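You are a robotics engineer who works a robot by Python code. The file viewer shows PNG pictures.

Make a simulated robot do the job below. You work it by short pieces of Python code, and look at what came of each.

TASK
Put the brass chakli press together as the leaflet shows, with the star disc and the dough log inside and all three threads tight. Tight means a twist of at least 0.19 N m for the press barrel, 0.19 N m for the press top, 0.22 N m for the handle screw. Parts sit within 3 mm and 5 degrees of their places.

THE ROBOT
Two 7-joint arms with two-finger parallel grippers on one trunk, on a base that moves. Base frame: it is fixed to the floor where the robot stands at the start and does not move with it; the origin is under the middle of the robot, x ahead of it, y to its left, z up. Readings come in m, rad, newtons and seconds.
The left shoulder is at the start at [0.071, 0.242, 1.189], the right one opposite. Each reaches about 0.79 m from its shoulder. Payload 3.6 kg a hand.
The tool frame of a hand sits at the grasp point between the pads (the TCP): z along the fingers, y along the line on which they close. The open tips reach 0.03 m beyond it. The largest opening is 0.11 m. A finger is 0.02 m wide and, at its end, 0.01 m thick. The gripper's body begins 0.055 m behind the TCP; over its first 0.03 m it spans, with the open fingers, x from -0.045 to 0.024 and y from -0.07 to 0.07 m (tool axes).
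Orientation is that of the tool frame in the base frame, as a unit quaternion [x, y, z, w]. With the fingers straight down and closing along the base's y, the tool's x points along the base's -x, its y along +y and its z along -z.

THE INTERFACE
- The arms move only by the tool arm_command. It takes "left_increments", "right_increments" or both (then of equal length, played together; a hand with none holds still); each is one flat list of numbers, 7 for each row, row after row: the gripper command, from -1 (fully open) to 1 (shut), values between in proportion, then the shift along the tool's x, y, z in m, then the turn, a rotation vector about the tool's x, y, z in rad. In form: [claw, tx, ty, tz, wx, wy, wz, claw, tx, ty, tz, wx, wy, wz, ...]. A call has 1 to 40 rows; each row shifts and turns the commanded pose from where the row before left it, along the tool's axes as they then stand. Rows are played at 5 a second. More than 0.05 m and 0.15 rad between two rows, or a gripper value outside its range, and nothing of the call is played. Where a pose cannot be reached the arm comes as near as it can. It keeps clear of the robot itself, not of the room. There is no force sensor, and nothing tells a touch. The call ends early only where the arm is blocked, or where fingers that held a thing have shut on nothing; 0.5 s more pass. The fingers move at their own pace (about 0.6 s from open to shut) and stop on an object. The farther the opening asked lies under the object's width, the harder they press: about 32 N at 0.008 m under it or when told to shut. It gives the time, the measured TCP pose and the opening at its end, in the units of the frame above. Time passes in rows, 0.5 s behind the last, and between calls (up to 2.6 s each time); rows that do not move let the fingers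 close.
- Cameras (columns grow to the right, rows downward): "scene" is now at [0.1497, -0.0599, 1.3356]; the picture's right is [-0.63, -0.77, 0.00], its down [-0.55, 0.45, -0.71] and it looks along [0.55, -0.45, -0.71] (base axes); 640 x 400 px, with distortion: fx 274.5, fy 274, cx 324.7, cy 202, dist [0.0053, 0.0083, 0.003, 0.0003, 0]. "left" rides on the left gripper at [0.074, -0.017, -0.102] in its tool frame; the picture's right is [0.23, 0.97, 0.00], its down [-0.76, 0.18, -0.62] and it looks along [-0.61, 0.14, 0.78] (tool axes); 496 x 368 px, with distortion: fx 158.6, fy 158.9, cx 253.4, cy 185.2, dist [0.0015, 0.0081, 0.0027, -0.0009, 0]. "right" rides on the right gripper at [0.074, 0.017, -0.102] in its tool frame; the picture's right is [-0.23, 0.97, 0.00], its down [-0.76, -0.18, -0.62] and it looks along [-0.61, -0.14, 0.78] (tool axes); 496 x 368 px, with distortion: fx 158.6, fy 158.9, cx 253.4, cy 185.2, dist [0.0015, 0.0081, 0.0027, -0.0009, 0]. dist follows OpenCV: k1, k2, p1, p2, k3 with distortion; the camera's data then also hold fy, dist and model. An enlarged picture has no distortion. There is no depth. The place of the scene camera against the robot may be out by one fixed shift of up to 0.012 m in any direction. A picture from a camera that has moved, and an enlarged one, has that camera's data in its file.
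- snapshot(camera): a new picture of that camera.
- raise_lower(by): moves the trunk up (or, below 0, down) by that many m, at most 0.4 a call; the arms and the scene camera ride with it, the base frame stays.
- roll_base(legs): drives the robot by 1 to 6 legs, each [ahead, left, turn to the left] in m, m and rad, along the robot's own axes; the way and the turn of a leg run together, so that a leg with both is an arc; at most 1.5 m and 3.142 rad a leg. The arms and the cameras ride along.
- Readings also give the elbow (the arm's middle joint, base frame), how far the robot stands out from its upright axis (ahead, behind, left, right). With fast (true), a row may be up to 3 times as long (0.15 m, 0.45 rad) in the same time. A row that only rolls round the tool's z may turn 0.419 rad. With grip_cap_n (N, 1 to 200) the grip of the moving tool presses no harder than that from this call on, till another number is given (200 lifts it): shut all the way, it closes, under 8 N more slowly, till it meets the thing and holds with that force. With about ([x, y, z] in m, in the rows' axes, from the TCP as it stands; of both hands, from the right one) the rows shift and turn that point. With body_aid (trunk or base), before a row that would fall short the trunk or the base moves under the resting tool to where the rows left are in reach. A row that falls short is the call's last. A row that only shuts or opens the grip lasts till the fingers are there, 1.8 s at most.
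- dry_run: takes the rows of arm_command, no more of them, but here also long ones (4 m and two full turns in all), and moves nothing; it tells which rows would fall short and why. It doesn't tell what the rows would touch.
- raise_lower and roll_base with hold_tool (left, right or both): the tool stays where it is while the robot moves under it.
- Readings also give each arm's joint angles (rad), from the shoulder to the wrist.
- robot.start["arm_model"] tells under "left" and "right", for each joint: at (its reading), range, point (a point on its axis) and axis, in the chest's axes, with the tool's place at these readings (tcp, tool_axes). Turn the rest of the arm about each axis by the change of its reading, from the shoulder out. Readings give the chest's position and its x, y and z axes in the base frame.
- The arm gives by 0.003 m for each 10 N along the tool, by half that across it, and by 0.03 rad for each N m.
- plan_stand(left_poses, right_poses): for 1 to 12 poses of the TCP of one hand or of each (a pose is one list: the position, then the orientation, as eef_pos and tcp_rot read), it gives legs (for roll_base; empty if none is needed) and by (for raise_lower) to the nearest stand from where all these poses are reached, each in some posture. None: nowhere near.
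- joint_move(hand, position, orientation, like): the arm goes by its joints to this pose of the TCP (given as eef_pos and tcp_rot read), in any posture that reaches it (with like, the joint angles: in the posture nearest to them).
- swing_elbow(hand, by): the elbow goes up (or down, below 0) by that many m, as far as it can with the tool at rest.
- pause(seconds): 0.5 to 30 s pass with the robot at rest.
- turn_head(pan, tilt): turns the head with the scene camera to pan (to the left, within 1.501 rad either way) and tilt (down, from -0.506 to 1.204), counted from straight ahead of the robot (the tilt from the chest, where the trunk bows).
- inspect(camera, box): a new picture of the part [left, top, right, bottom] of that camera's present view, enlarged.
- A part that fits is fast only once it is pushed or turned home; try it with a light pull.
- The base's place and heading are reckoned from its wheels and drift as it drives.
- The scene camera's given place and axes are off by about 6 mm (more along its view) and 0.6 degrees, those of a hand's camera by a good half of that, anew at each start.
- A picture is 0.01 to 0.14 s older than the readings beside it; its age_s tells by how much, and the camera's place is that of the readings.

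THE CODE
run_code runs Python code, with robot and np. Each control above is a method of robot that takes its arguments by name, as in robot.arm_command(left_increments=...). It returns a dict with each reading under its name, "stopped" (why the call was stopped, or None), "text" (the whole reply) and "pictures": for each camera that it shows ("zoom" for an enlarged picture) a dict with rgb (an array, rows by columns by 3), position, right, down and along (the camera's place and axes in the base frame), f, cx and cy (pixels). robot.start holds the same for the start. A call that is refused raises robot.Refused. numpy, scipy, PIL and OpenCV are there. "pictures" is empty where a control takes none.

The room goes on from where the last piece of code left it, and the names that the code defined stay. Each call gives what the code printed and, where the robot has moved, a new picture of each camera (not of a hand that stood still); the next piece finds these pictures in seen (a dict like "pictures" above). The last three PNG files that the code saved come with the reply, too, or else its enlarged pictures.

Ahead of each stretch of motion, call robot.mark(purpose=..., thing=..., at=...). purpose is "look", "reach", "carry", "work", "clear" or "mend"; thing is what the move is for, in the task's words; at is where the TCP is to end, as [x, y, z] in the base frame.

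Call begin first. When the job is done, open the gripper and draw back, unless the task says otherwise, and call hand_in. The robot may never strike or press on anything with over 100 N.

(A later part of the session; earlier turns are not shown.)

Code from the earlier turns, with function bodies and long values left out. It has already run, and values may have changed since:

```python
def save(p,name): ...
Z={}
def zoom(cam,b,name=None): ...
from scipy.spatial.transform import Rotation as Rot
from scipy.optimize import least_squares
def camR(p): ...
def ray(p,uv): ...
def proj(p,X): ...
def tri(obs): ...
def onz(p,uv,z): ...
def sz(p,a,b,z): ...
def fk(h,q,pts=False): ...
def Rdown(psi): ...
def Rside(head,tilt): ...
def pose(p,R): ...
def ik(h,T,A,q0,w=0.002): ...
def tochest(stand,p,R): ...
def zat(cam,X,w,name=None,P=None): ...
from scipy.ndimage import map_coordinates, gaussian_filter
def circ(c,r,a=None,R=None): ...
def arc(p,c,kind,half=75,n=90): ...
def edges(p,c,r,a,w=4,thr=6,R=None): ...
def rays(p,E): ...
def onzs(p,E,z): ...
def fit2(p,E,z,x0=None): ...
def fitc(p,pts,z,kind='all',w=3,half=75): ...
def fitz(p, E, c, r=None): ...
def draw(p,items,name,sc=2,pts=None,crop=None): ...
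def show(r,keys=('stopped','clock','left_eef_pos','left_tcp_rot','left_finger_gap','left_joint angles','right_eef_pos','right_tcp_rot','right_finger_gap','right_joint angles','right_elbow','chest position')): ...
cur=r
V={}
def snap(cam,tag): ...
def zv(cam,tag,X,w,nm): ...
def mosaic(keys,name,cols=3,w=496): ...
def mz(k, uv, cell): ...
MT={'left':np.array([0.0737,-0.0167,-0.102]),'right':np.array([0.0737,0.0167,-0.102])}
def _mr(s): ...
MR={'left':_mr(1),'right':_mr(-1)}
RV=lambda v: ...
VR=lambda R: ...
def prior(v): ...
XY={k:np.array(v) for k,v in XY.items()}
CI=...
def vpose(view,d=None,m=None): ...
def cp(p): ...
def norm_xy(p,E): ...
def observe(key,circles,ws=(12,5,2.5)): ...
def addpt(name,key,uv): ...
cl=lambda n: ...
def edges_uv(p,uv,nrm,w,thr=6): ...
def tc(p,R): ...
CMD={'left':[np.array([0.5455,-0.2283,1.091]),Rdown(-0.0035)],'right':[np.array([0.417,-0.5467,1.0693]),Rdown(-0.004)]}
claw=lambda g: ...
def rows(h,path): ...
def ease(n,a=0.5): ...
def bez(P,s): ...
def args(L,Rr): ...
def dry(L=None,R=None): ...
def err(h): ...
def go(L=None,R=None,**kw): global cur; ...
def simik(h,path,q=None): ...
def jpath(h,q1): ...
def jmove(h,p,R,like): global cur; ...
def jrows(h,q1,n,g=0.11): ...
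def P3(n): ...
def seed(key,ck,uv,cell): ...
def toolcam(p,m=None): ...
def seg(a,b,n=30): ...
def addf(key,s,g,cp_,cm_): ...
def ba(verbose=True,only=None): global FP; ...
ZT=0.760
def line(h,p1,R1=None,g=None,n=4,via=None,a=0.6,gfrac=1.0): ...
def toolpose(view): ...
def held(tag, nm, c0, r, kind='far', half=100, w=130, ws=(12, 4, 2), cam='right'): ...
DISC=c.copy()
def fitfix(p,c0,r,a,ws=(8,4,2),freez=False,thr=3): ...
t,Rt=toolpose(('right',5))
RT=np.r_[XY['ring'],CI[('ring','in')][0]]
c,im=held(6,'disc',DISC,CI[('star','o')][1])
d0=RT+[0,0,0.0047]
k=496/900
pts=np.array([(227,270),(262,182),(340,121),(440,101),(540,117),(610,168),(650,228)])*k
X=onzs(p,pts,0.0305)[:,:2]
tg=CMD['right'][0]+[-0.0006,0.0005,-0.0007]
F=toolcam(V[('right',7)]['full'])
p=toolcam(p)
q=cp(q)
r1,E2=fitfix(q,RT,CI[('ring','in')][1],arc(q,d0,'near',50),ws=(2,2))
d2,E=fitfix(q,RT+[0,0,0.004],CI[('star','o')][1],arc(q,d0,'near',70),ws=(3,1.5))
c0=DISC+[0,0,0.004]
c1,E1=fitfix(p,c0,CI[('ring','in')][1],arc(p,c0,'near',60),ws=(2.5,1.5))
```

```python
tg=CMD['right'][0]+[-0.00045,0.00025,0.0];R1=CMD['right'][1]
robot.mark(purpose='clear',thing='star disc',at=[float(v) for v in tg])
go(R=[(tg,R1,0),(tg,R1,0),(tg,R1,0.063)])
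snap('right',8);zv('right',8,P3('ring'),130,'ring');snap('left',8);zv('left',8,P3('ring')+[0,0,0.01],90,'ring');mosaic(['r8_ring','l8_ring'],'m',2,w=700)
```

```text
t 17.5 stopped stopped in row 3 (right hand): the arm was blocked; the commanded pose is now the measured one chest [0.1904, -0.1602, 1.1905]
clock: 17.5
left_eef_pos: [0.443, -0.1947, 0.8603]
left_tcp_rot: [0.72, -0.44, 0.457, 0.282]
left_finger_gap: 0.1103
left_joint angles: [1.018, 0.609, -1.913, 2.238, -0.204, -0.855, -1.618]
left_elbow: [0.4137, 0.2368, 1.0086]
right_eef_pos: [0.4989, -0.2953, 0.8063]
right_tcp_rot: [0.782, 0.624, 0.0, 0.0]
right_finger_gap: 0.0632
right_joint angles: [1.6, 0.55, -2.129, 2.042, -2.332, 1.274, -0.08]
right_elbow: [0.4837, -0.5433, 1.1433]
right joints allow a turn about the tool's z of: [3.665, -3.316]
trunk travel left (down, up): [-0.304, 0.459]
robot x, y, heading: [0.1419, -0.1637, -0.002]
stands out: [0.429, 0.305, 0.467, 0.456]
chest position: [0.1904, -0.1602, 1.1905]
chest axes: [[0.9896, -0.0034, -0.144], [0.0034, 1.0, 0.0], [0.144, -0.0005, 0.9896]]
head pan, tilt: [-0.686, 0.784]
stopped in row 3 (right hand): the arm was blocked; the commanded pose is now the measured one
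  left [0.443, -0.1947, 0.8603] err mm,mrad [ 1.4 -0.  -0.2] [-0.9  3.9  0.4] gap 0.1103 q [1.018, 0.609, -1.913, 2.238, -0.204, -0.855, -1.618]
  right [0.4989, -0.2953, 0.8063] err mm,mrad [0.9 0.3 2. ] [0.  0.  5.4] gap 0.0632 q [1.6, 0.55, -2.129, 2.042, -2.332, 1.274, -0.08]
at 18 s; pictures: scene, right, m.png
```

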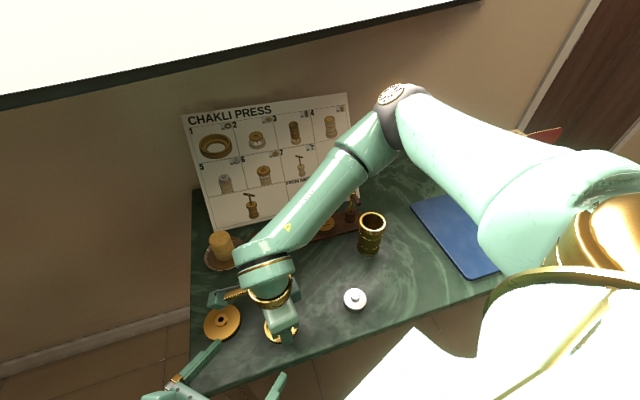

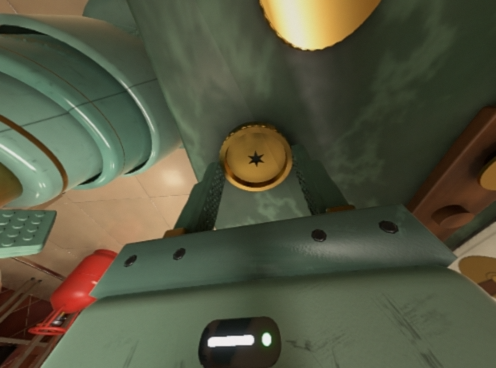

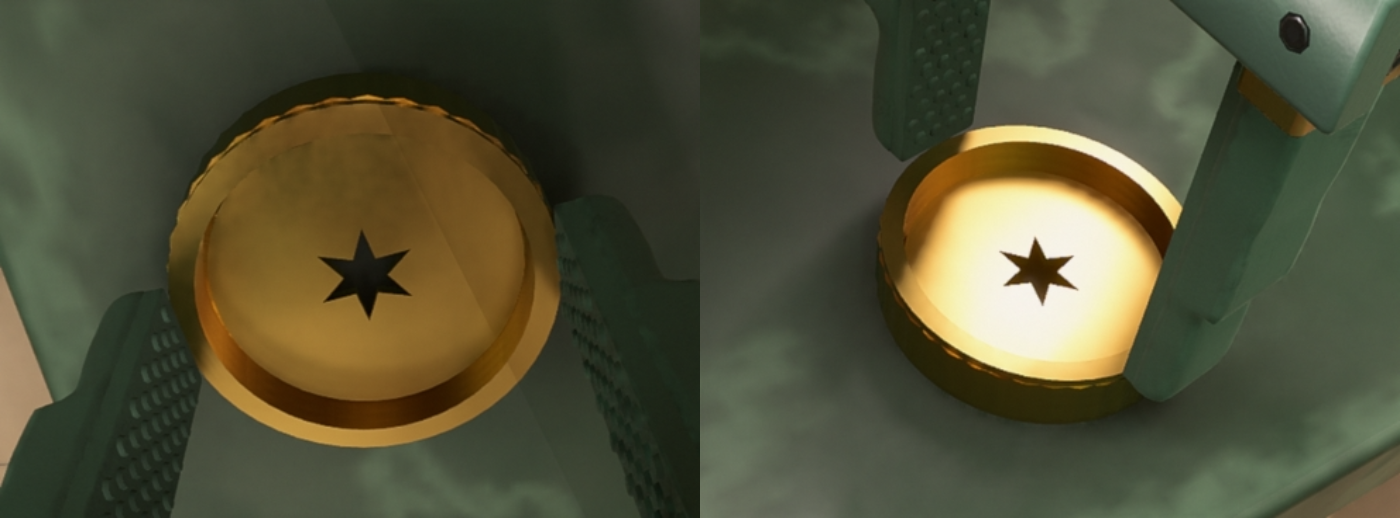

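```python
def resync(h): CMD[h]=[np.array(cur[h+'_eef_pos']),Rot.from_quat(cur[h+'_tcp_rot']).as_matrix()]
resync('right')
observe('r8_ring',[('ring','in')],ws=(8,3,2));ba(only=8)
q=dict(Z['l8_ring']);q['view']=('left',2);q=cp(q);p=cp(Z['r8_ring']);k=496/700
print('star centre',tri([(p,(365*k,276*k)),(q,(1039*k,270*k))]))
g=Z['s2_grip'];g=cp(g);t,Rt=toolpose(('right',2))
def box(x0,x1,y0,y1,z0,z1,n=12):
    L=[]
    for a in (x0,x1):
        for b in (y0,y1): L.append(seg([a,b,z0],[a,b,z1],n))
    for a in (x0,x1):
        for c in (z0,z1): L.append(seg([a,y0,c],[a,y1,c],n))
    for b in (y0,y1):
        for c in (z0,z1): L.append(seg([x0,b,c],[x1,b,c],n))
    return np.vstack(L)
camb=box(-.015,.015,-.013,.013,-.022,0.004)@MR['right'].T+MT['right']
draw(g,[b@Rt.T+t for b in [box(-.022,.022,-.06,.06,-.1,-.055),box(-.045,-.022,-.025,.025,-.105,-.07),camb,circ([0,0,-.135],.04)]],'g',sc=3,crop=[60,0,480,397]);
```

```text
r8_ring ('ring', 'in') shift mm [-0.22 -0.8 ] r 28.84 n 90 e 0.029
cost 38.3
('v', ('right', 8)) [ 0.06  0.22 -0.39  0.56 -0.1  -0.03] sd [0.3 0.4 0.4 1.4 1.4 1.5]
('m', 'scene') [ 8.89  8.61 -6.89  5.71  4.1  -0.48] sd [1.1 1.1 1.2 2.  2.1 1.8]
('m', 'left') [0.17 3.1  4.94 4.87 1.67 4.55] sd [0.2 0.4 0.8 1.3 1.2 1.1]
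('m', 'right') [-1.72 -2.2   6.1   2.77 -0.94  0.95] sd [0.3 0.4 0.8 1.6 1.5 1.1]
('p', 'barrel') [ 525.1  -573.36] sd [0.3 0.4]
('p', 'piston') [ 441.45 -445.18] sd [0.4 0.4]
('p', 'ring') [ 499.08 -296.11] sd [0.3 0.4]
('p', 'slot') [ 643.07 -525.55] sd [0.3 0.4]
('p', 'star') [ 670.09 -455.47] sd [0.3 0.4]
('p', 'top') [ 578.93 -207.84] sd [0.3 0.4]
('c', ('barrel', 'in')) [859.92  24.92] sd [0.8 0.1]
('c', ('barrel', 'o')) [859.92  29.92] sd [0.8 0.1]
('c', ('piston', 'o')) [779.28  23.9 ] sd [0.8 0.2]
('c', ('ring', 'hole')) [764.98  19.92] sd [0.7 0.1]
('c', ('ring', 'in')) [775.    28.64] sd [0.7 0.1]
('c', ('slot', 'o')) [786.25  27.77] sd [0.8 0.1]
('c', ('star', 'o')) [786.25  27.79] sd [0.8 0.1]
('c', ('top', 'hole')) [784.07   5.48] sd [0.7 0.1]
('q', 'starc') [ 670.09 -455.46  786.25] sd [0.3 0.4 0.8]
FP [ 9.68  0.63 28.89] sd [0.1 0.3 0.6]
star centre (array([ 0.4653, -0.239 ,  0.8829]), [0.0591, 0.0591])
at 18 s; pictures: g.png
```

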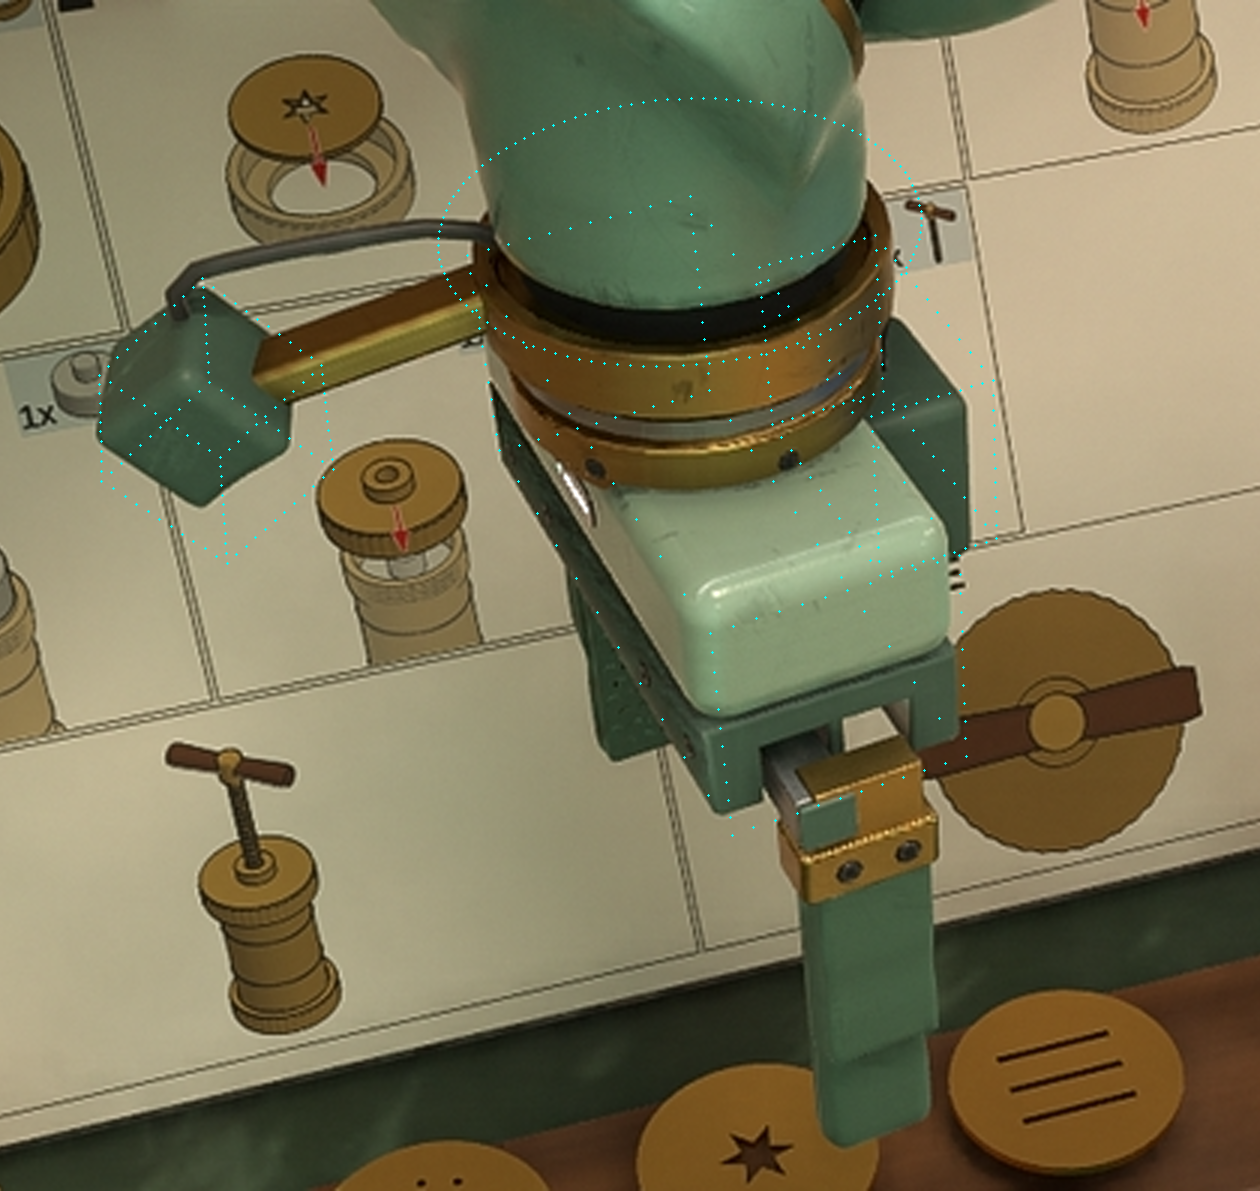

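```python
print('star centre',tri([(p,(365*k,276*k)),(q,(339*k,270*k))]))
HD=-0.87;TL=np.radians(20);RL=Rside(HD,TL);hv=np.array([np.cos(HD),np.sin(HD),0])
pl=np.r_[XY['ring'],ZT+0.0235]-0.017*hv
CMD['left'][0]=CMD['left'][0]+np.array([0.0007,0,0])*0
Lp=[(CMD['left'][0],CMD['left'][1],0.11)]*5+line('left',pl,RL,0.082,n=12,via=[pl-0.06*hv+[0,0,0.03],pl-0.02*hv+[0,0,0.012]],gfrac=0.3,a=0.8)
p0,R0=CMD['right'];tg=np.r_[XY['barrel'],0.870];R1=Rdown(-0.1);up=tg+[0,0,0.045]
Rp=line('right',up,R1,0.076,n=15,via=[p0+[0,0,0.09],up+[-0.005,0.08,0.03],up+[0,0,0.025]],a=0.3,gfrac=0.7)
Rp=Rp+[(tg+[0,0,dz],R1,0.076) for dz in (0.028,0.012,0.003,0)]
simik('right',Rp);simik('left',Lp)
if 'every row' in dry(Lp,Rp):
    robot.mark(purpose='reach',thing='press barrel',at=[float(v) for v in tg])
    go(Lp,Rp)
    for h in ['left','right','scene']: snap(h,9)
    zv('right',9,P3('barrel'),150,'barrel');zv('left',9,P3('ring'),150,'ring');zv('scene',9,P3('ring'),150,'ring')
    mosaic([observe('r9_barrel',[('barrel','in')],ws=(10,3,2)),observe('l9_ring',[('ring','in')],ws=(10,3,2)),'s9_ring'],'m',3,w=600)
```

```text
star centre (array([ 0.4995, -0.2959,  0.7681]), [0.0003, 0.0003])
right [ 2.16  1.28 -2.54  1.97 -2.    1.2  -2.73] 0.0 elbow [ 0.31 -0.7   1.21] wrist [ 0.53 -0.57  1.06]
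left [ 0.75  0.25 -1.76  1.7  -0.49 -0.9  -1.4 ] 0.0 elbow [0.38 0.13 0.93] wrist [ 0.37 -0.15  0.85]
left_increments 19 max step 0.016 0.028
right_increments 19 max step 0.035 0.13
every row is in reach
t 21.6 stopped None chest [0.1903, -0.1605, 1.1904]
  left [0.4883, -0.2818, 0.7815] err mm,mrad [ 0.2  1.3 -2. ] [ 3.9  3.5 -0.7] gap 0.0818 q [0.744, 0.255, -1.751, 1.7, -0.475, -0.892, -1.412]
  right [0.5259, -0.5719, 0.8693] err mm,mrad [ 0.8  1.5 -0.7] [ 2.1  1.9 -0. ] gap 0.0746 q [1.894, 1.354, -2.213, 1.969, -2.098, 1.328, -2.784]
r9_barrel ('barrel', 'in') shift mm [0.19 0.72] r 24.9 n 180 e 0.015
l9_ring ('ring', 'in') shift mm [-0.6   1.08] r 28.63 n 90 e 0.02
at 22 s; pictures: scene, right, left, m.png
```

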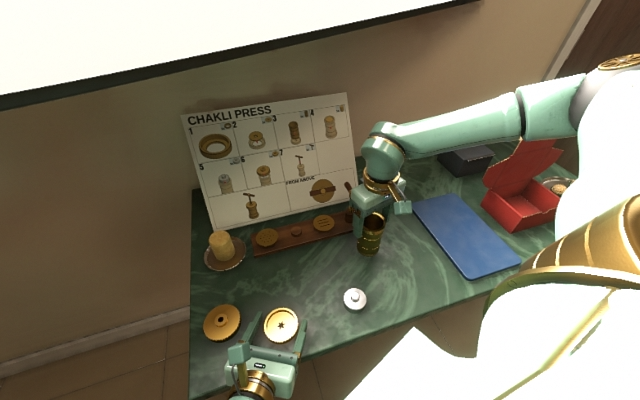

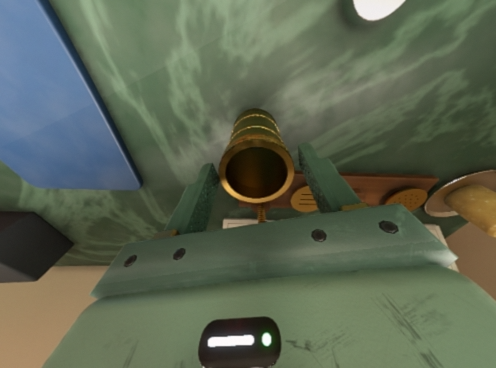

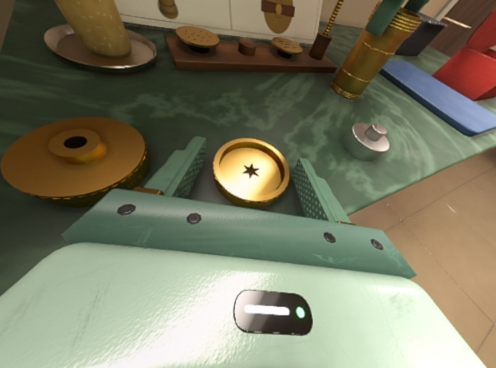

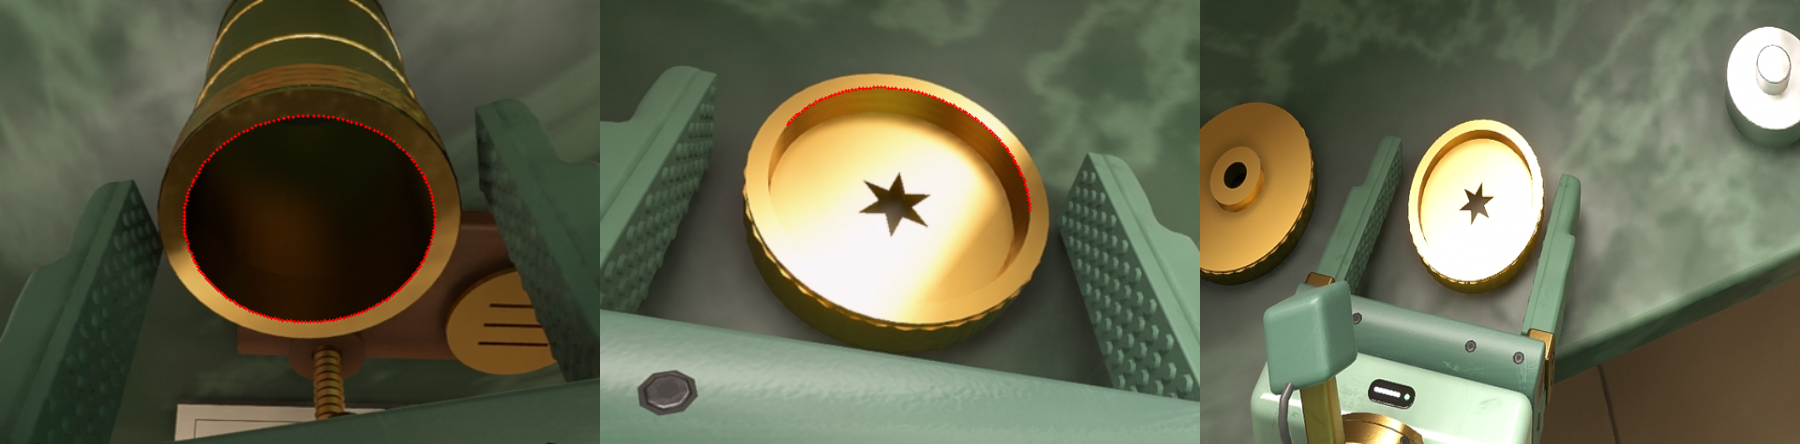

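```python
zv('left',9,P3('top'),90,'top');zv('right',9,P3('slot'),82,'slot');zv('left',9,np.r_[XY['barrel'],0.80],100,'barrel');zv('left',9,[0.73,-0.285,0.78],150,'dough');zv('left',9,[0.617,-0.595,0.80],82,'handle')
i1=observe('l9_top',cl('top'),ws=(14,3,2))
ba(only=9)
for h,X in [('right',P3('barrel')),('left',np.r_[XY['ring'],0.775])]:
    t,Rt=toolpose((h,9));print(h,t,'part in tool',Rt.T@(X-t)*1e3,'world',(X-t)*1e3)
mosaic([i1,'l9_barrel','l9_dough','l9_handle'],'m',2,w=800)
```

```text
l9_top ('top', 'hole') shift mm [-0.86  0.99] r 5.52 n 180 e 0.008
cost 43.1
('v', ('left', 9)) [ 0.23 -0.41  0.03 -0.04 -0.45 -0.78] sd [0.3 0.3 0.3 1.2 1.4 1.2]
('v', ('right', 9)) [-0.13 -0.38  0.04 -0.37  0.02 -0.27] sd [0.4 0.3 0.4 1.4 1.4 1.5]
('m', 'scene') [ 8.81  8.88 -6.34  5.5   3.95 -0.54] sd [1.1 1.  1.1 2.  2.1 1.8]
('m', 'left') [0.13 2.8  5.4  4.87 1.83 4.79] sd [0.2 0.3 0.7 1.3 1.2 1.1]
('m', 'right') [-1.76 -2.46  6.5   3.03 -0.83  0.88] sd [0.3 0.4 0.7 1.5 1.5 1.1]
('p', 'barrel') [ 525.16 -573.11] sd [0.3 0.3]
('p', 'piston') [ 441.52 -444.99] sd [0.3 0.4]
('p', 'ring') [ 499.09 -296.  ] sd [0.3 0.3]
('p', 'slot') [ 643.04 -525.29] sd [0.3 0.3]
('p', 'star') [ 670.04 -455.25] sd [0.3 0.3]
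('p', 'top') [ 578.87 -207.77] sd [0.3 0.4]
('c', ('barrel', 'in')) [859.48  24.91] sd [0.6 0.1]
('c', ('barrel', 'o')) [859.48  29.91] sd [0.6 0.1]
('c', ('piston', 'o')) [778.93  23.88] sd [0.6 0.2]
('c', ('ring', 'hole')) [764.69  19.91] sd [0.5 0.1]
('c', ('ring', 'in')) [774.71  28.62] sd [0.5 0.1]
('c', ('slot', 'o')) [785.86  27.75] sd [0.6 0.1]
('c', ('star', 'o')) [785.86  27.77] sd [0.6 0.1]
('c', ('top', 'hole')) [783.78   5.5 ] sd [0.6 0.1]
('q', 'starc') [ 670.04 -455.25  785.86] sd [0.3 0.3 0.6]
FP [ 9.68  0.61 29.35] sd [0.1 0.3 0.5]
right [ 0.5257 -0.5732  0.8685] part in tool [0.519  0.075  9.0296] world [-0.5143  0.1371 -9.0292]
left [ 0.4891 -0.2826  0.7823] part in tool [-1.1227  1.0108 18.1634] world [  9.9395 -13.3942  -7.3478]
at 22 s; pictures: m.png
```

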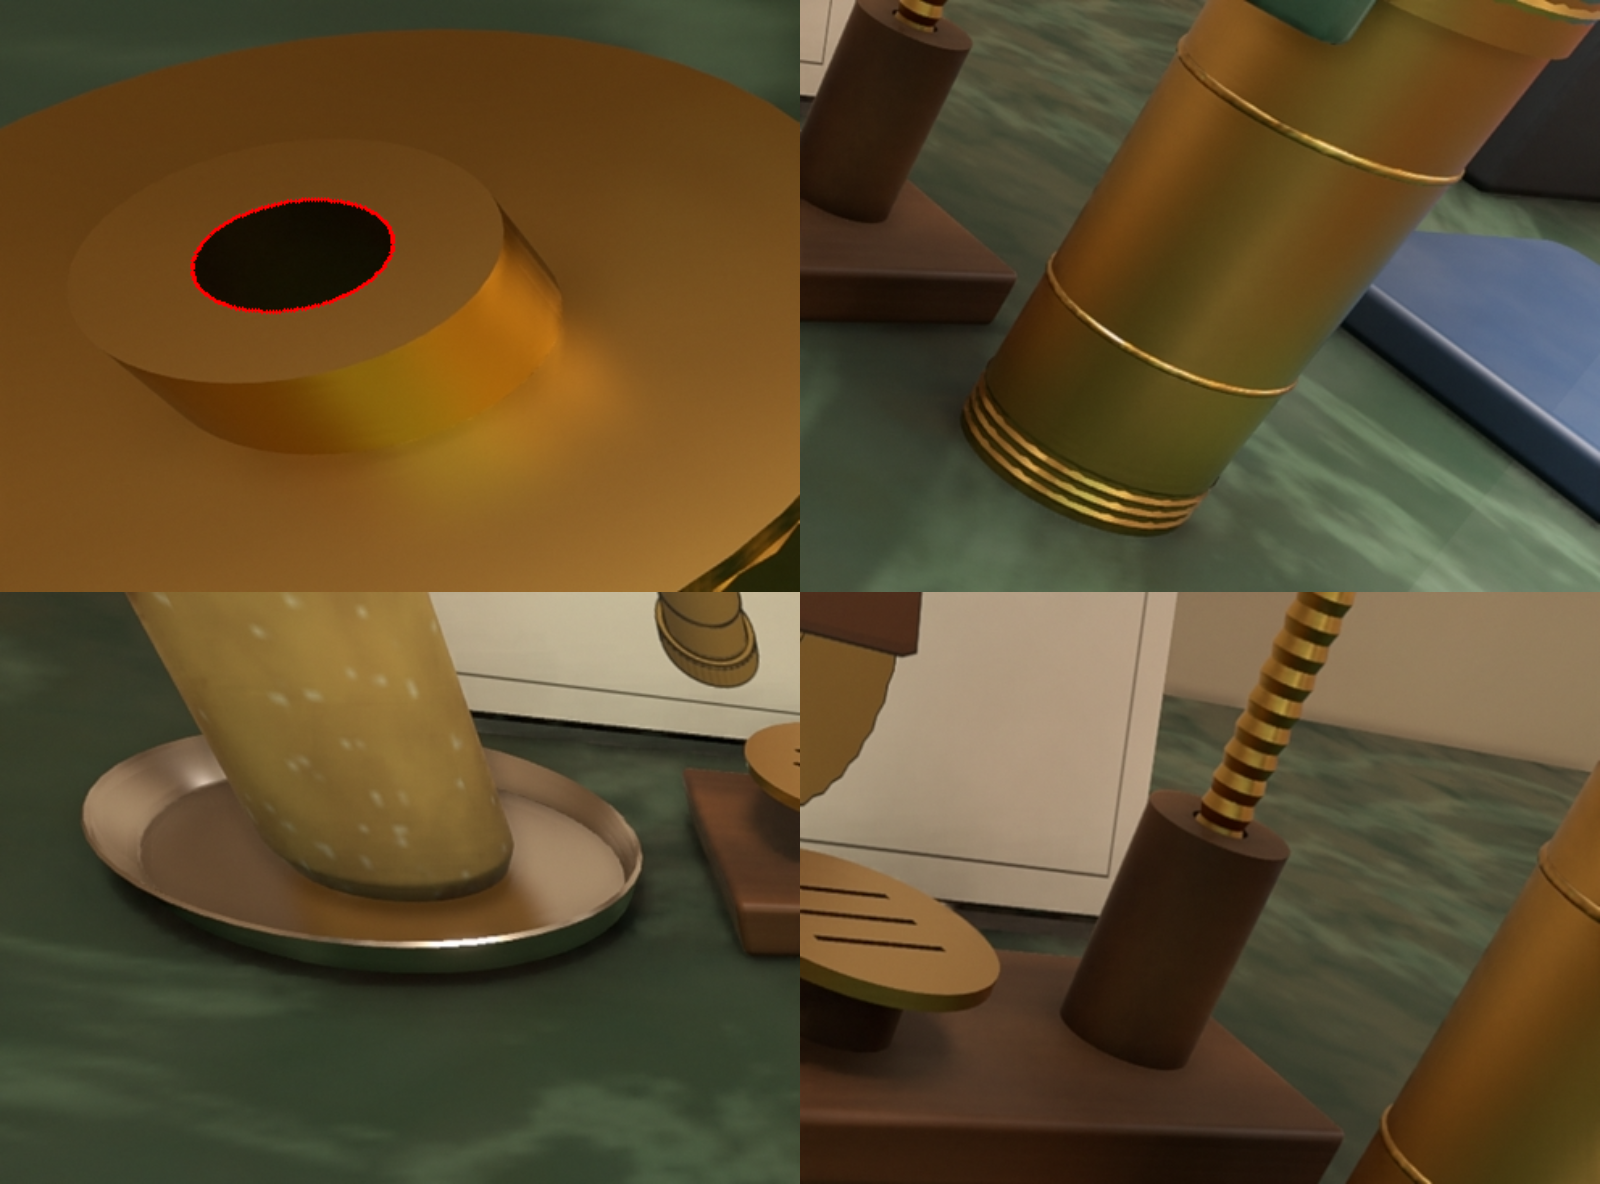

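```python
pl1=CMD['left'][0]+RL@np.array([0,0.0008,0]);pr1=CMD['right'][0]+[-0.0004,0,0];R0=CMD['right'][1]
go([(pl1,RL,0.074),(pl1,RL,0.0)],[(pr1,R0,0.067),(pr1,R0,0.0)],grip_cap_n=200)
if not cur['stopped'] and 0.055<cur['right_finger_gap']<0.062 and 0.06<cur['left_finger_gap']<0.069:
    p0=CMD['right'][0];tg=np.r_[XY['ring'],0.891];R1=Rdown(0.92)
    Rp=line('right',tg,R1,n=14,via=[p0+[0,0,0.10],tg+[0,0,0.07]],a=0.8)
    if 'every row' in dry(R=Rp):
        robot.mark(purpose='carry',thing='press barrel',at=[float(v) for v in tg])
        go(R=Rp)
        c,im=held(10,'barrel',[0,0,0.009],CI[('barrel','in')][1],'all',w=150);snap('left',10);snap('scene',10)
        zv('left',10,P3('ring')+[0,0,0.02],150,'ring');zv('scene',10,P3('ring')+[0,0,0.06],200,'ring');zv('right',10,P3('ring'),82,'ring')
        mosaic([im,'l10_ring','s10_ring','r10_ring'],'m',2,w=800)
```

```text
t 22.9 stopped None chest [0.19, -0.1603, 1.1905]
  left [0.4883, -0.2828, 0.7822] err mm,mrad [ 0.8  0.8 -1.3] [ 3.5  3.7 -3.2] gap 0.0651 q [0.745, 0.253, -1.751, 1.702, -0.473, -0.894, -1.415]
  right [0.526, -0.5717, 0.8695] err mm,mrad [ 1.3  1.7 -0.5] [ 2.1  1.9 -0. ] gap 0.0584 q [1.892, 1.354, -2.211, 1.967, -2.096, 1.328, -2.784]
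right_increments 14 max step 0.041 0.101
every row is in reach
t 26.1 stopped None chest [0.1904, -0.1604, 1.1904]
  left [0.4885, -0.283, 0.7822] err mm,mrad [ 1.   0.6 -1.3] [ 4.   2.2 -5.4] gap 0.0651 q [0.745, 0.253, -1.751, 1.7, -0.475, -0.892, -1.415]
  right [0.4992, -0.296, 0.89] err mm,mrad [ 0.1 -0.  -1. ] [ 0.   0.  -2.5] gap 0.0584 q [1.782, 0.613, -2.044, 2.196, -2.19, 1.407, -2.852]
barrel in tool mm [ 0.62 -0.23  9.24] e 0.021 180
at 26 s; pictures: scene, right, left, m.png
```

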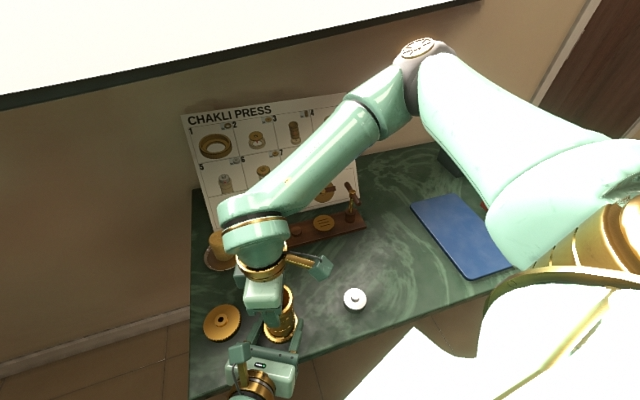

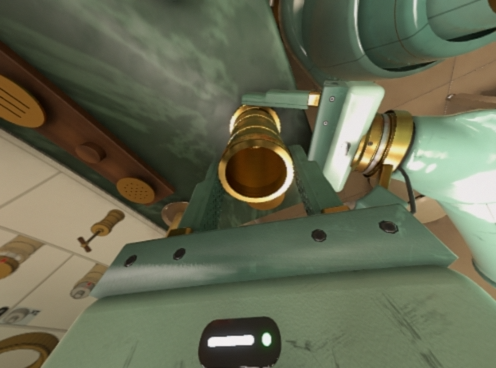

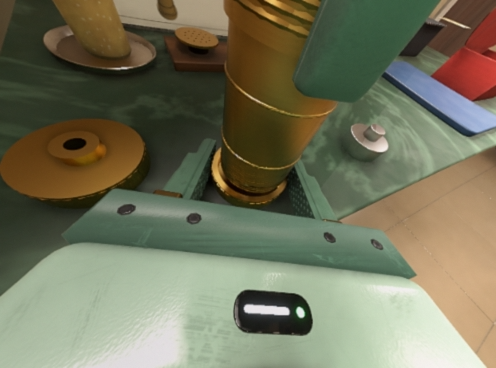

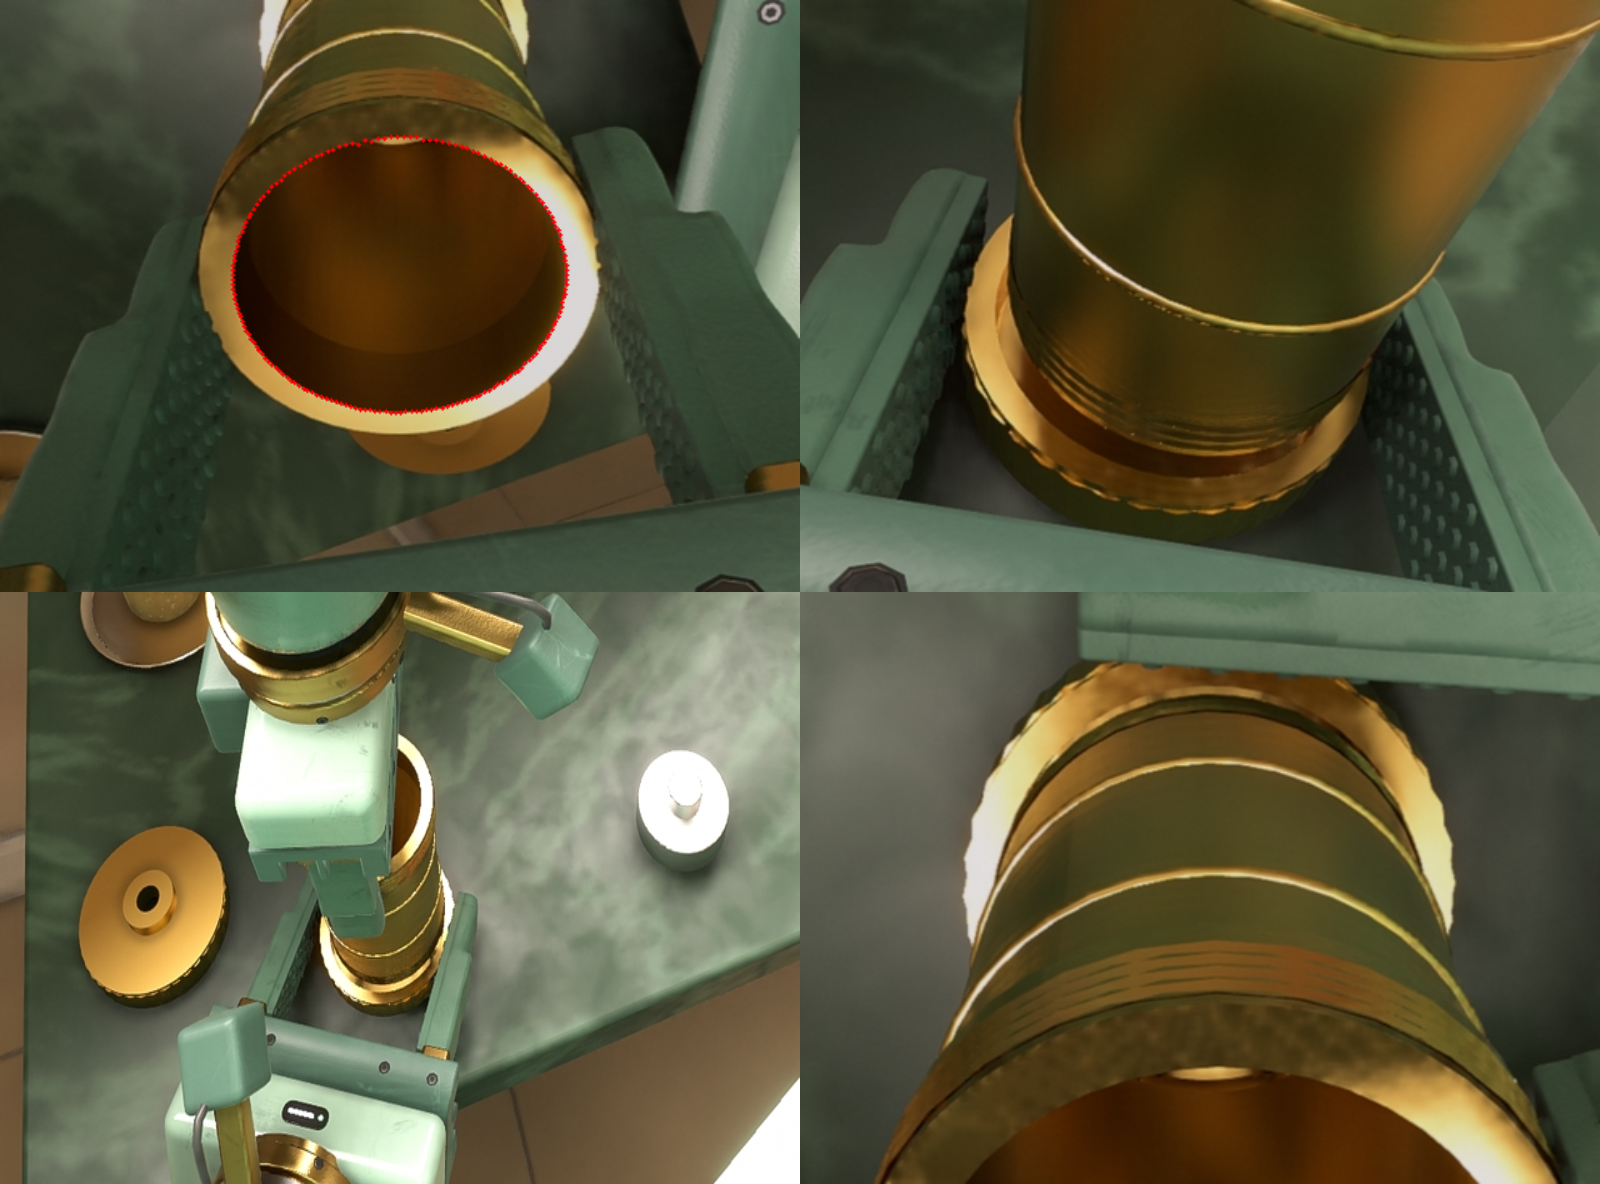

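```python
BAR=c.copy();k=496/800
def clickfit(p,pts,z,r):
    X=onzs(p,np.array(pts),z)[:,:2];return np.r_[least_squares(lambda x:np.linalg.norm(X-x,axis=1)-r,XY['ring']).x,z]
RI=CI[('ring','in')][1];ZR=CI[('ring','in')][0]
t,Rt=toolpose(('right',10));bb=t+Rt@(BAR+[0,0,0.1]);print('pred bottom',bb*1e3)
p=cp(Z['r10_ring']);q=cp(Z['l10_ring'])
a=clickfit(p,(np.array([(996,865),(1020,790),(1090,720),(1200,694),(1320,722),(1400,795),(1424,855)])-[800,592])*k,ZR,RI);a,E1=fitfix(p,a,RI,arc(p,a,'near',70),ws=(2,1.5))
b=clickfit(p,(np.array([(1003,865),(1030,800),(1095,737),(1200,712),(1315,738),(1390,800),(1415,855)])-[800,592])*k,bb[2],0.028);b,E2=fitfix(p,b,0.028,arc(p,a,'near',70),ws=(2,1.5))
print('right cam need',(a-b)*1e3,'view dir',(a-p['position'])[:2])
a2=clickfit(q,(np.array([(996,300),(1025,390),(1100,455),(1200,478),(1280,462),(1330,420)])-[800,0])*k,ZR,RI);a2,E3=fitfix(q,a2,RI,arc(q,a,'near',70),ws=(2,1.5))
b2=clickfit(q,(np.array([(1012,315),(1040,375),(1110,432),(1200,453),(1280,441)])-[800,0])*k,bb[2],0.028);b2,E4=fitfix(q,b2,0.028,arc(q,a,'near',60),ws=(2,1.5))
print('left cam need',(a2-b2)*1e3,'view dir',(a-q['position'])[:2])
mosaic([draw(p,[],None,1,np.r_[E1,E2]),draw(q,[],None,1,np.r_[E3,E4])],'m',2,w=700)
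def spin(ang,dz=0,g=0,step=0.35,ctr=None):
    p0,R0=CMD['right'];n=int(np.ceil(abs(ang)/step));return [(p0+[0,0,dz*s],R0@RV([0,0,ang*s]),g) for s in np.arange(1,n+1)/n]
tg=CMD['right'][0]-[0,0,0.015];dry(R=[(tg,CMD['right'][1]@RV([0,0,a_]),0) for a_ in np.linspace(0,5.7,20)])
```

```text
pred bottom [ 498.7472 -297.3967  780.1355]
  fit mm [ 499.53 -296.8   774.71] e 0.035 87
  fit mm [ 500.2  -296.38  780.14] e 0.077 90
right cam need [-0.6785 -0.4294 -5.426 ] view dir [0.056  0.0485]
  fit mm [ 499.05 -295.06  774.71] e 0.024 89
  fit mm [ 498.37 -296.13  780.14] e 0.028 89
left cam need [ 0.6825  1.0652 -5.426 ] view dir [ 0.0437 -0.077 ]
right_increments 20 max step 0.015 0.3
every row is in reach
at 26 s; pictures: scene, m.png
```

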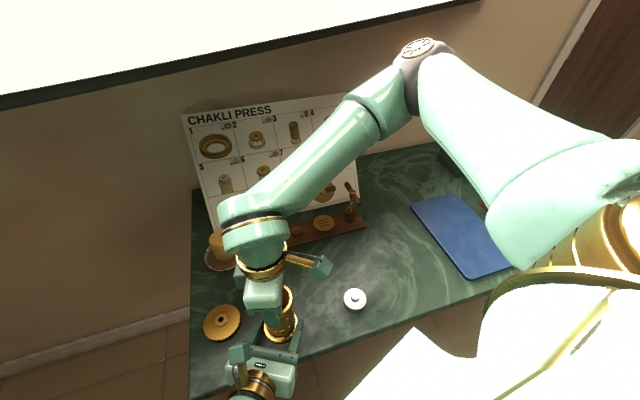

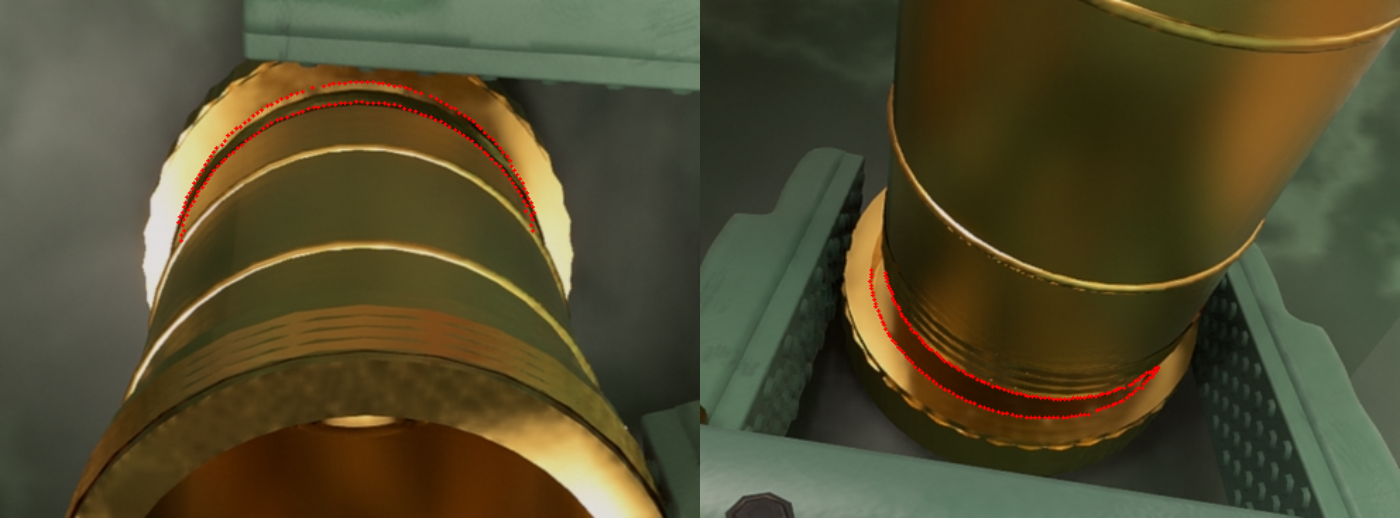

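```python
p0,R0=CMD['right'];sh=np.array([0.0007,0.00095,0])
robot.mark(purpose='carry',thing='press barrel',at=[float(v) for v in p0+sh-[0,0,0.0095]])
go(R=[(p0+sh-[0,0,dz],R0,0) for dz in (0.002,0.004,0.006,0.008,0.0095)])
if cur['stopped']: resync('right')
snap('left',11);snap('scene',11);snap('right',11)
zv('left',11,P3('ring')+[0,0,0.02],150,'ring');zv('scene',11,P3('ring')+[0,0,0.03],106,'ring');zv('right',11,P3('ring'),82,'ring');mosaic(['l11_ring','s11_ring','r11_ring'],'m',3,w=640)
def bandz(key,z0):
    q=Z[key].copy();q['view']=('left',10);q=cp(q);c=np.r_[a2[:2],z0];best=None
    im=gaussian_filter(q['rgb'].astype(float).sum(2),0.8);an=arc(q,c,'near',55)
    zs=np.arange(z0-0.012,z0+0.012,0.00005);sc=[]
    for z in zs:
        uv=proj(q,circ([c[0],c[1],z],0.0285,an));sc.append(map_coordinates(im,[uv[:,1],uv[:,0]],order=1).mean())
    sc=np.array(sc);sc=sc-gaussian_filter(sc,40);return zs[sc.argmax()]
print(bandz('l10_ring',0.81),bandz('l11_ring',0.802))
```

```text
t 27.2 stopped None chest [0.1899, -0.1603, 1.1906]
  left [0.4886, -0.2829, 0.7822] err mm,mrad [ 1.1  0.7 -1.3] [ 3.   2.7 -3.9] gap 0.0651 q [0.745, 0.253, -1.751, 1.698, -0.475, -0.892, -1.414]
  right [0.5003, -0.2956, 0.8829] err mm,mrad [ 0.5 -0.6  1.4] [ 0.   0.  -4.3] gap 0.0584 q [1.766, 0.606, -2.049, 2.18, -2.201, 1.396, -2.85]
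0.8112999999999986 0.8050499999999984
at 27 s; pictures: scene, right, m.png
```

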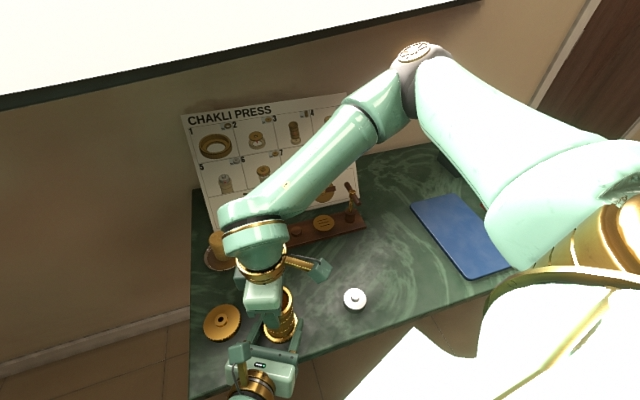

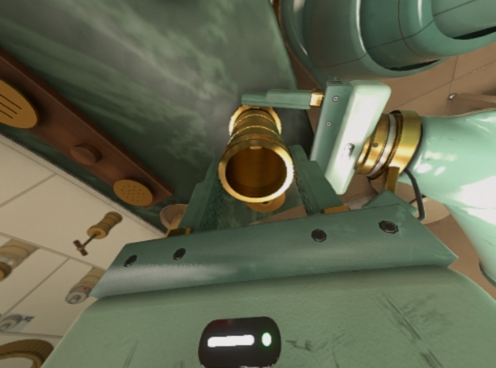

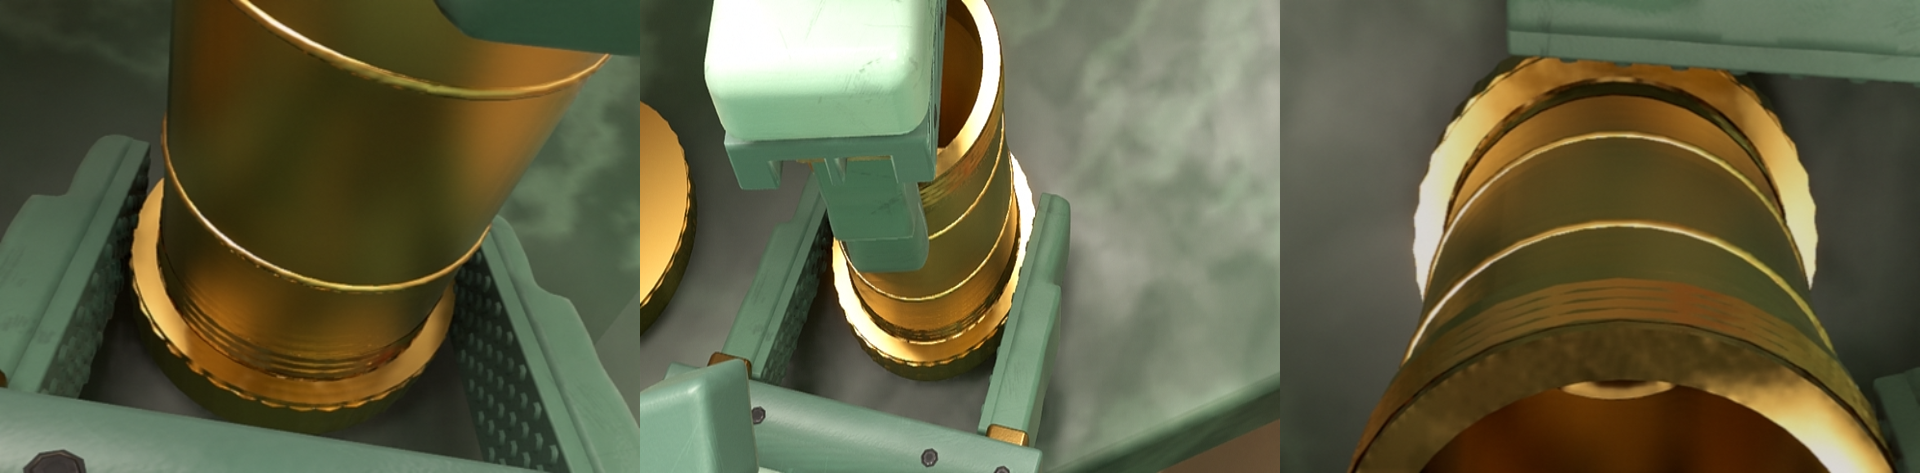

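```python
def spin(ang,dz=0,g=0,step=0.35,off=(0,0)):
    p0,R0=CMD['right'];n=int(np.ceil(abs(ang)/step));o=np.r_[off[0],off[1],0];out=[]
    for s in np.arange(1,n+1)/n:
        R=R0@RV([0,0,ang*s]);out.append((p0+R0@o-R@o+[0,0,dz*s],R,g))
    return out
robot.mark(purpose='work',thing='press barrel',at=[float(v) for v in CMD['right'][0]-[0,0,0.001]])
try:
    go(R=spin(2.8,-0.001,off=BAR[:2]*[1,0]),grip_cap_n=12)
except robot.Refused as e: print('refused',e)
if cur['stopped']: resync('right')
def look(tag,X=None,w=150):
    X=P3('ring')+[0,0,0.02] if X is None else X
    snap('left',tag);snap('scene',tag);snap('right',tag)
    zv('left',tag,X,w,'ring');zv('scene',tag,X+[0,0,0.02],130,'ring');zv('right',tag,X,130,'ring');mosaic([f'{c}{tag}_ring' for c in 'lsr'],'m',3,w=640)
look(12);print(bandz('l12_ring',0.802))
```

```text
t 29.2 stopped None chest [0.1899, -0.1602, 1.1905]
  left [0.4886, -0.2828, 0.7822] err mm,mrad [ 1.1  0.8 -1.3] [ 3.   2.7 -3.9] gap 0.0651 q [0.745, 0.253, -1.751, 1.698, -0.476, -0.89, -1.414]
  right [0.499, -0.2977, 0.8823] err mm,mrad [-0.2 -1.6  1.8] [-2.4  3.2  1. ] gap 0.0585 q [1.358, 0.695, -1.599, 2.18, -2.522, 1.845, -0.351]
0.8040499999999985
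at 29 s; pictures: scene, right, m.png
```

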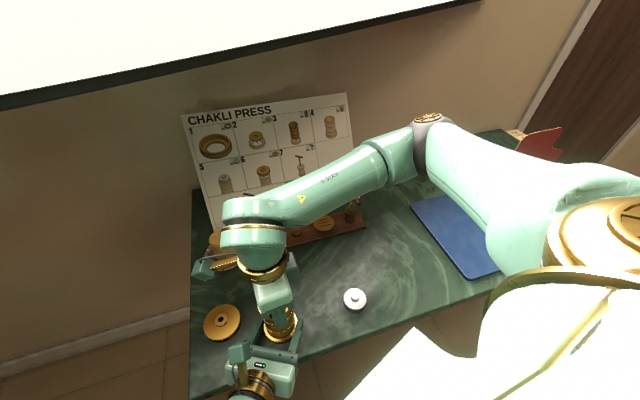

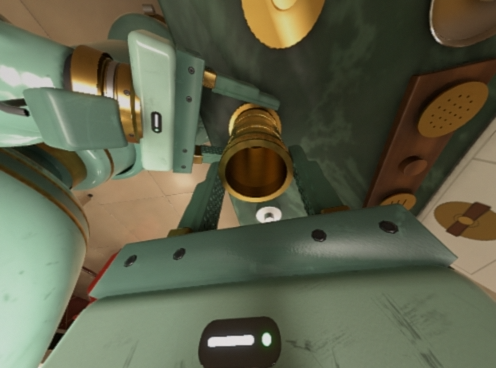

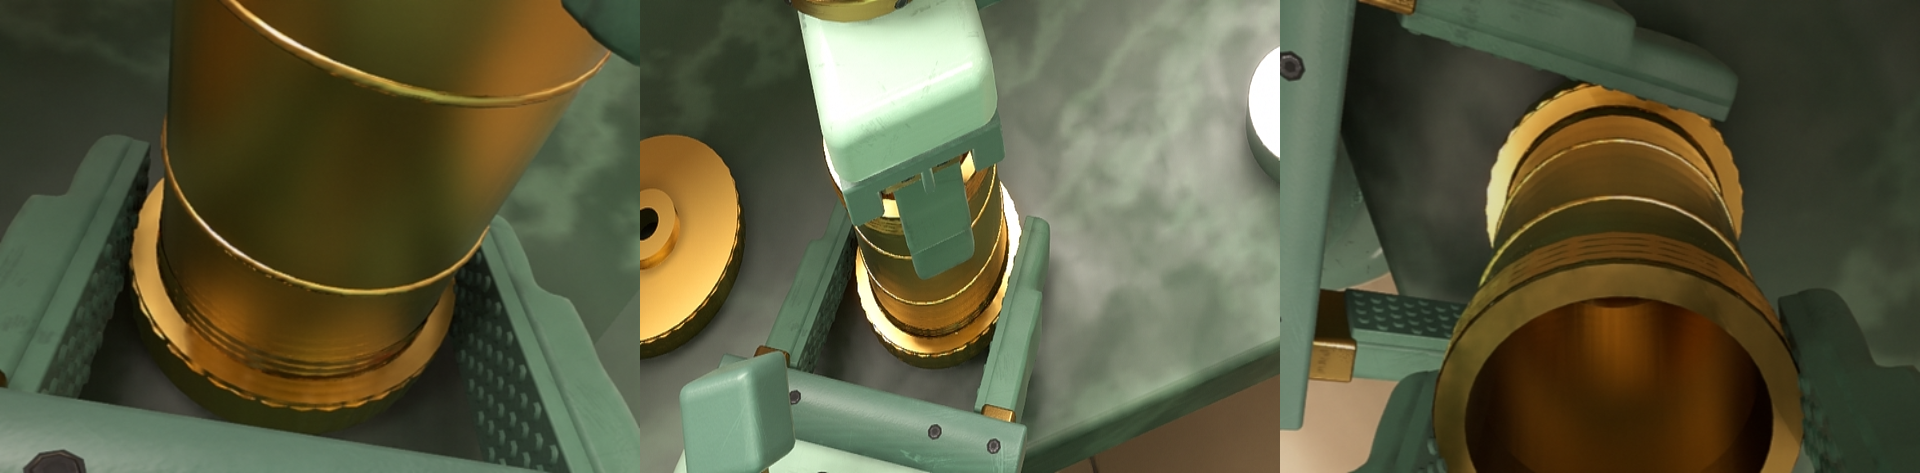

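```python
Rp=spin(3.2,-0.0011,off=BAR[:2]*[1,0],step=0.36)
if 'every row' in dry(R=Rp):
    go(R=Rp)
    if cur['stopped']: resync('right')
    look(13);print(bandz('l13_ring',0.802),[bandz(f'l{i}_ring',0.839) for i in (11,12,13)]);print(cur['text'][-400:])
    held(13,'barrel',BAR,CI[('barrel','in')][1],'all',w=150)
```

```text
right_increments 9 max step 0.0 0.356
every row is in reach
t 31.5 stopped None chest [0.1901, -0.1601, 1.191]
  left [0.4887, -0.2829, 0.7822] err mm,mrad [ 1.2  0.7 -1.3] [ 3.8  0.5 -2.4] gap 0.0651 q [0.744, 0.251, -1.751, 1.696, -0.48, -0.89, -1.412]
  right [0.4998, -0.294, 0.8804] err mm,mrad [0.2 1.  1. ] [ 0.  0. -5.] gap 0.0585 q [1.159, 0.679, -1.384, 2.176, -2.709, 2.051, 2.686]
0.8029499999999986 [np.float64(0.8404499999999985), np.float64(0.8394499999999986), np.float64(0.8383999999999987)]

right_elbow: [0.433, -0.5777, 1.057]
right joints allow a turn about the tool's z of: [0.349, -6.283]
trunk travel left (down, up): [-0.304, 0.459]
robot x, y, heading: [0.142, -0.1637, -0.002]
stands out: [0.422, 0.305, 0.351, 0.481]
chest position: [0.1901, -0.1601, 1.191]
chest axes: [[0.9897, -0.0034, -0.1434], [0.0034, 1.0, -0.0002], [0.1434, -0.0003, 0.9897]]
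head pan, tilt: [-0.688, 0.784]
barrel in tool mm [ 0.91 -0.21  9.38] e 0.024 180
at 31 s; pictures: scene, right, m.png
```

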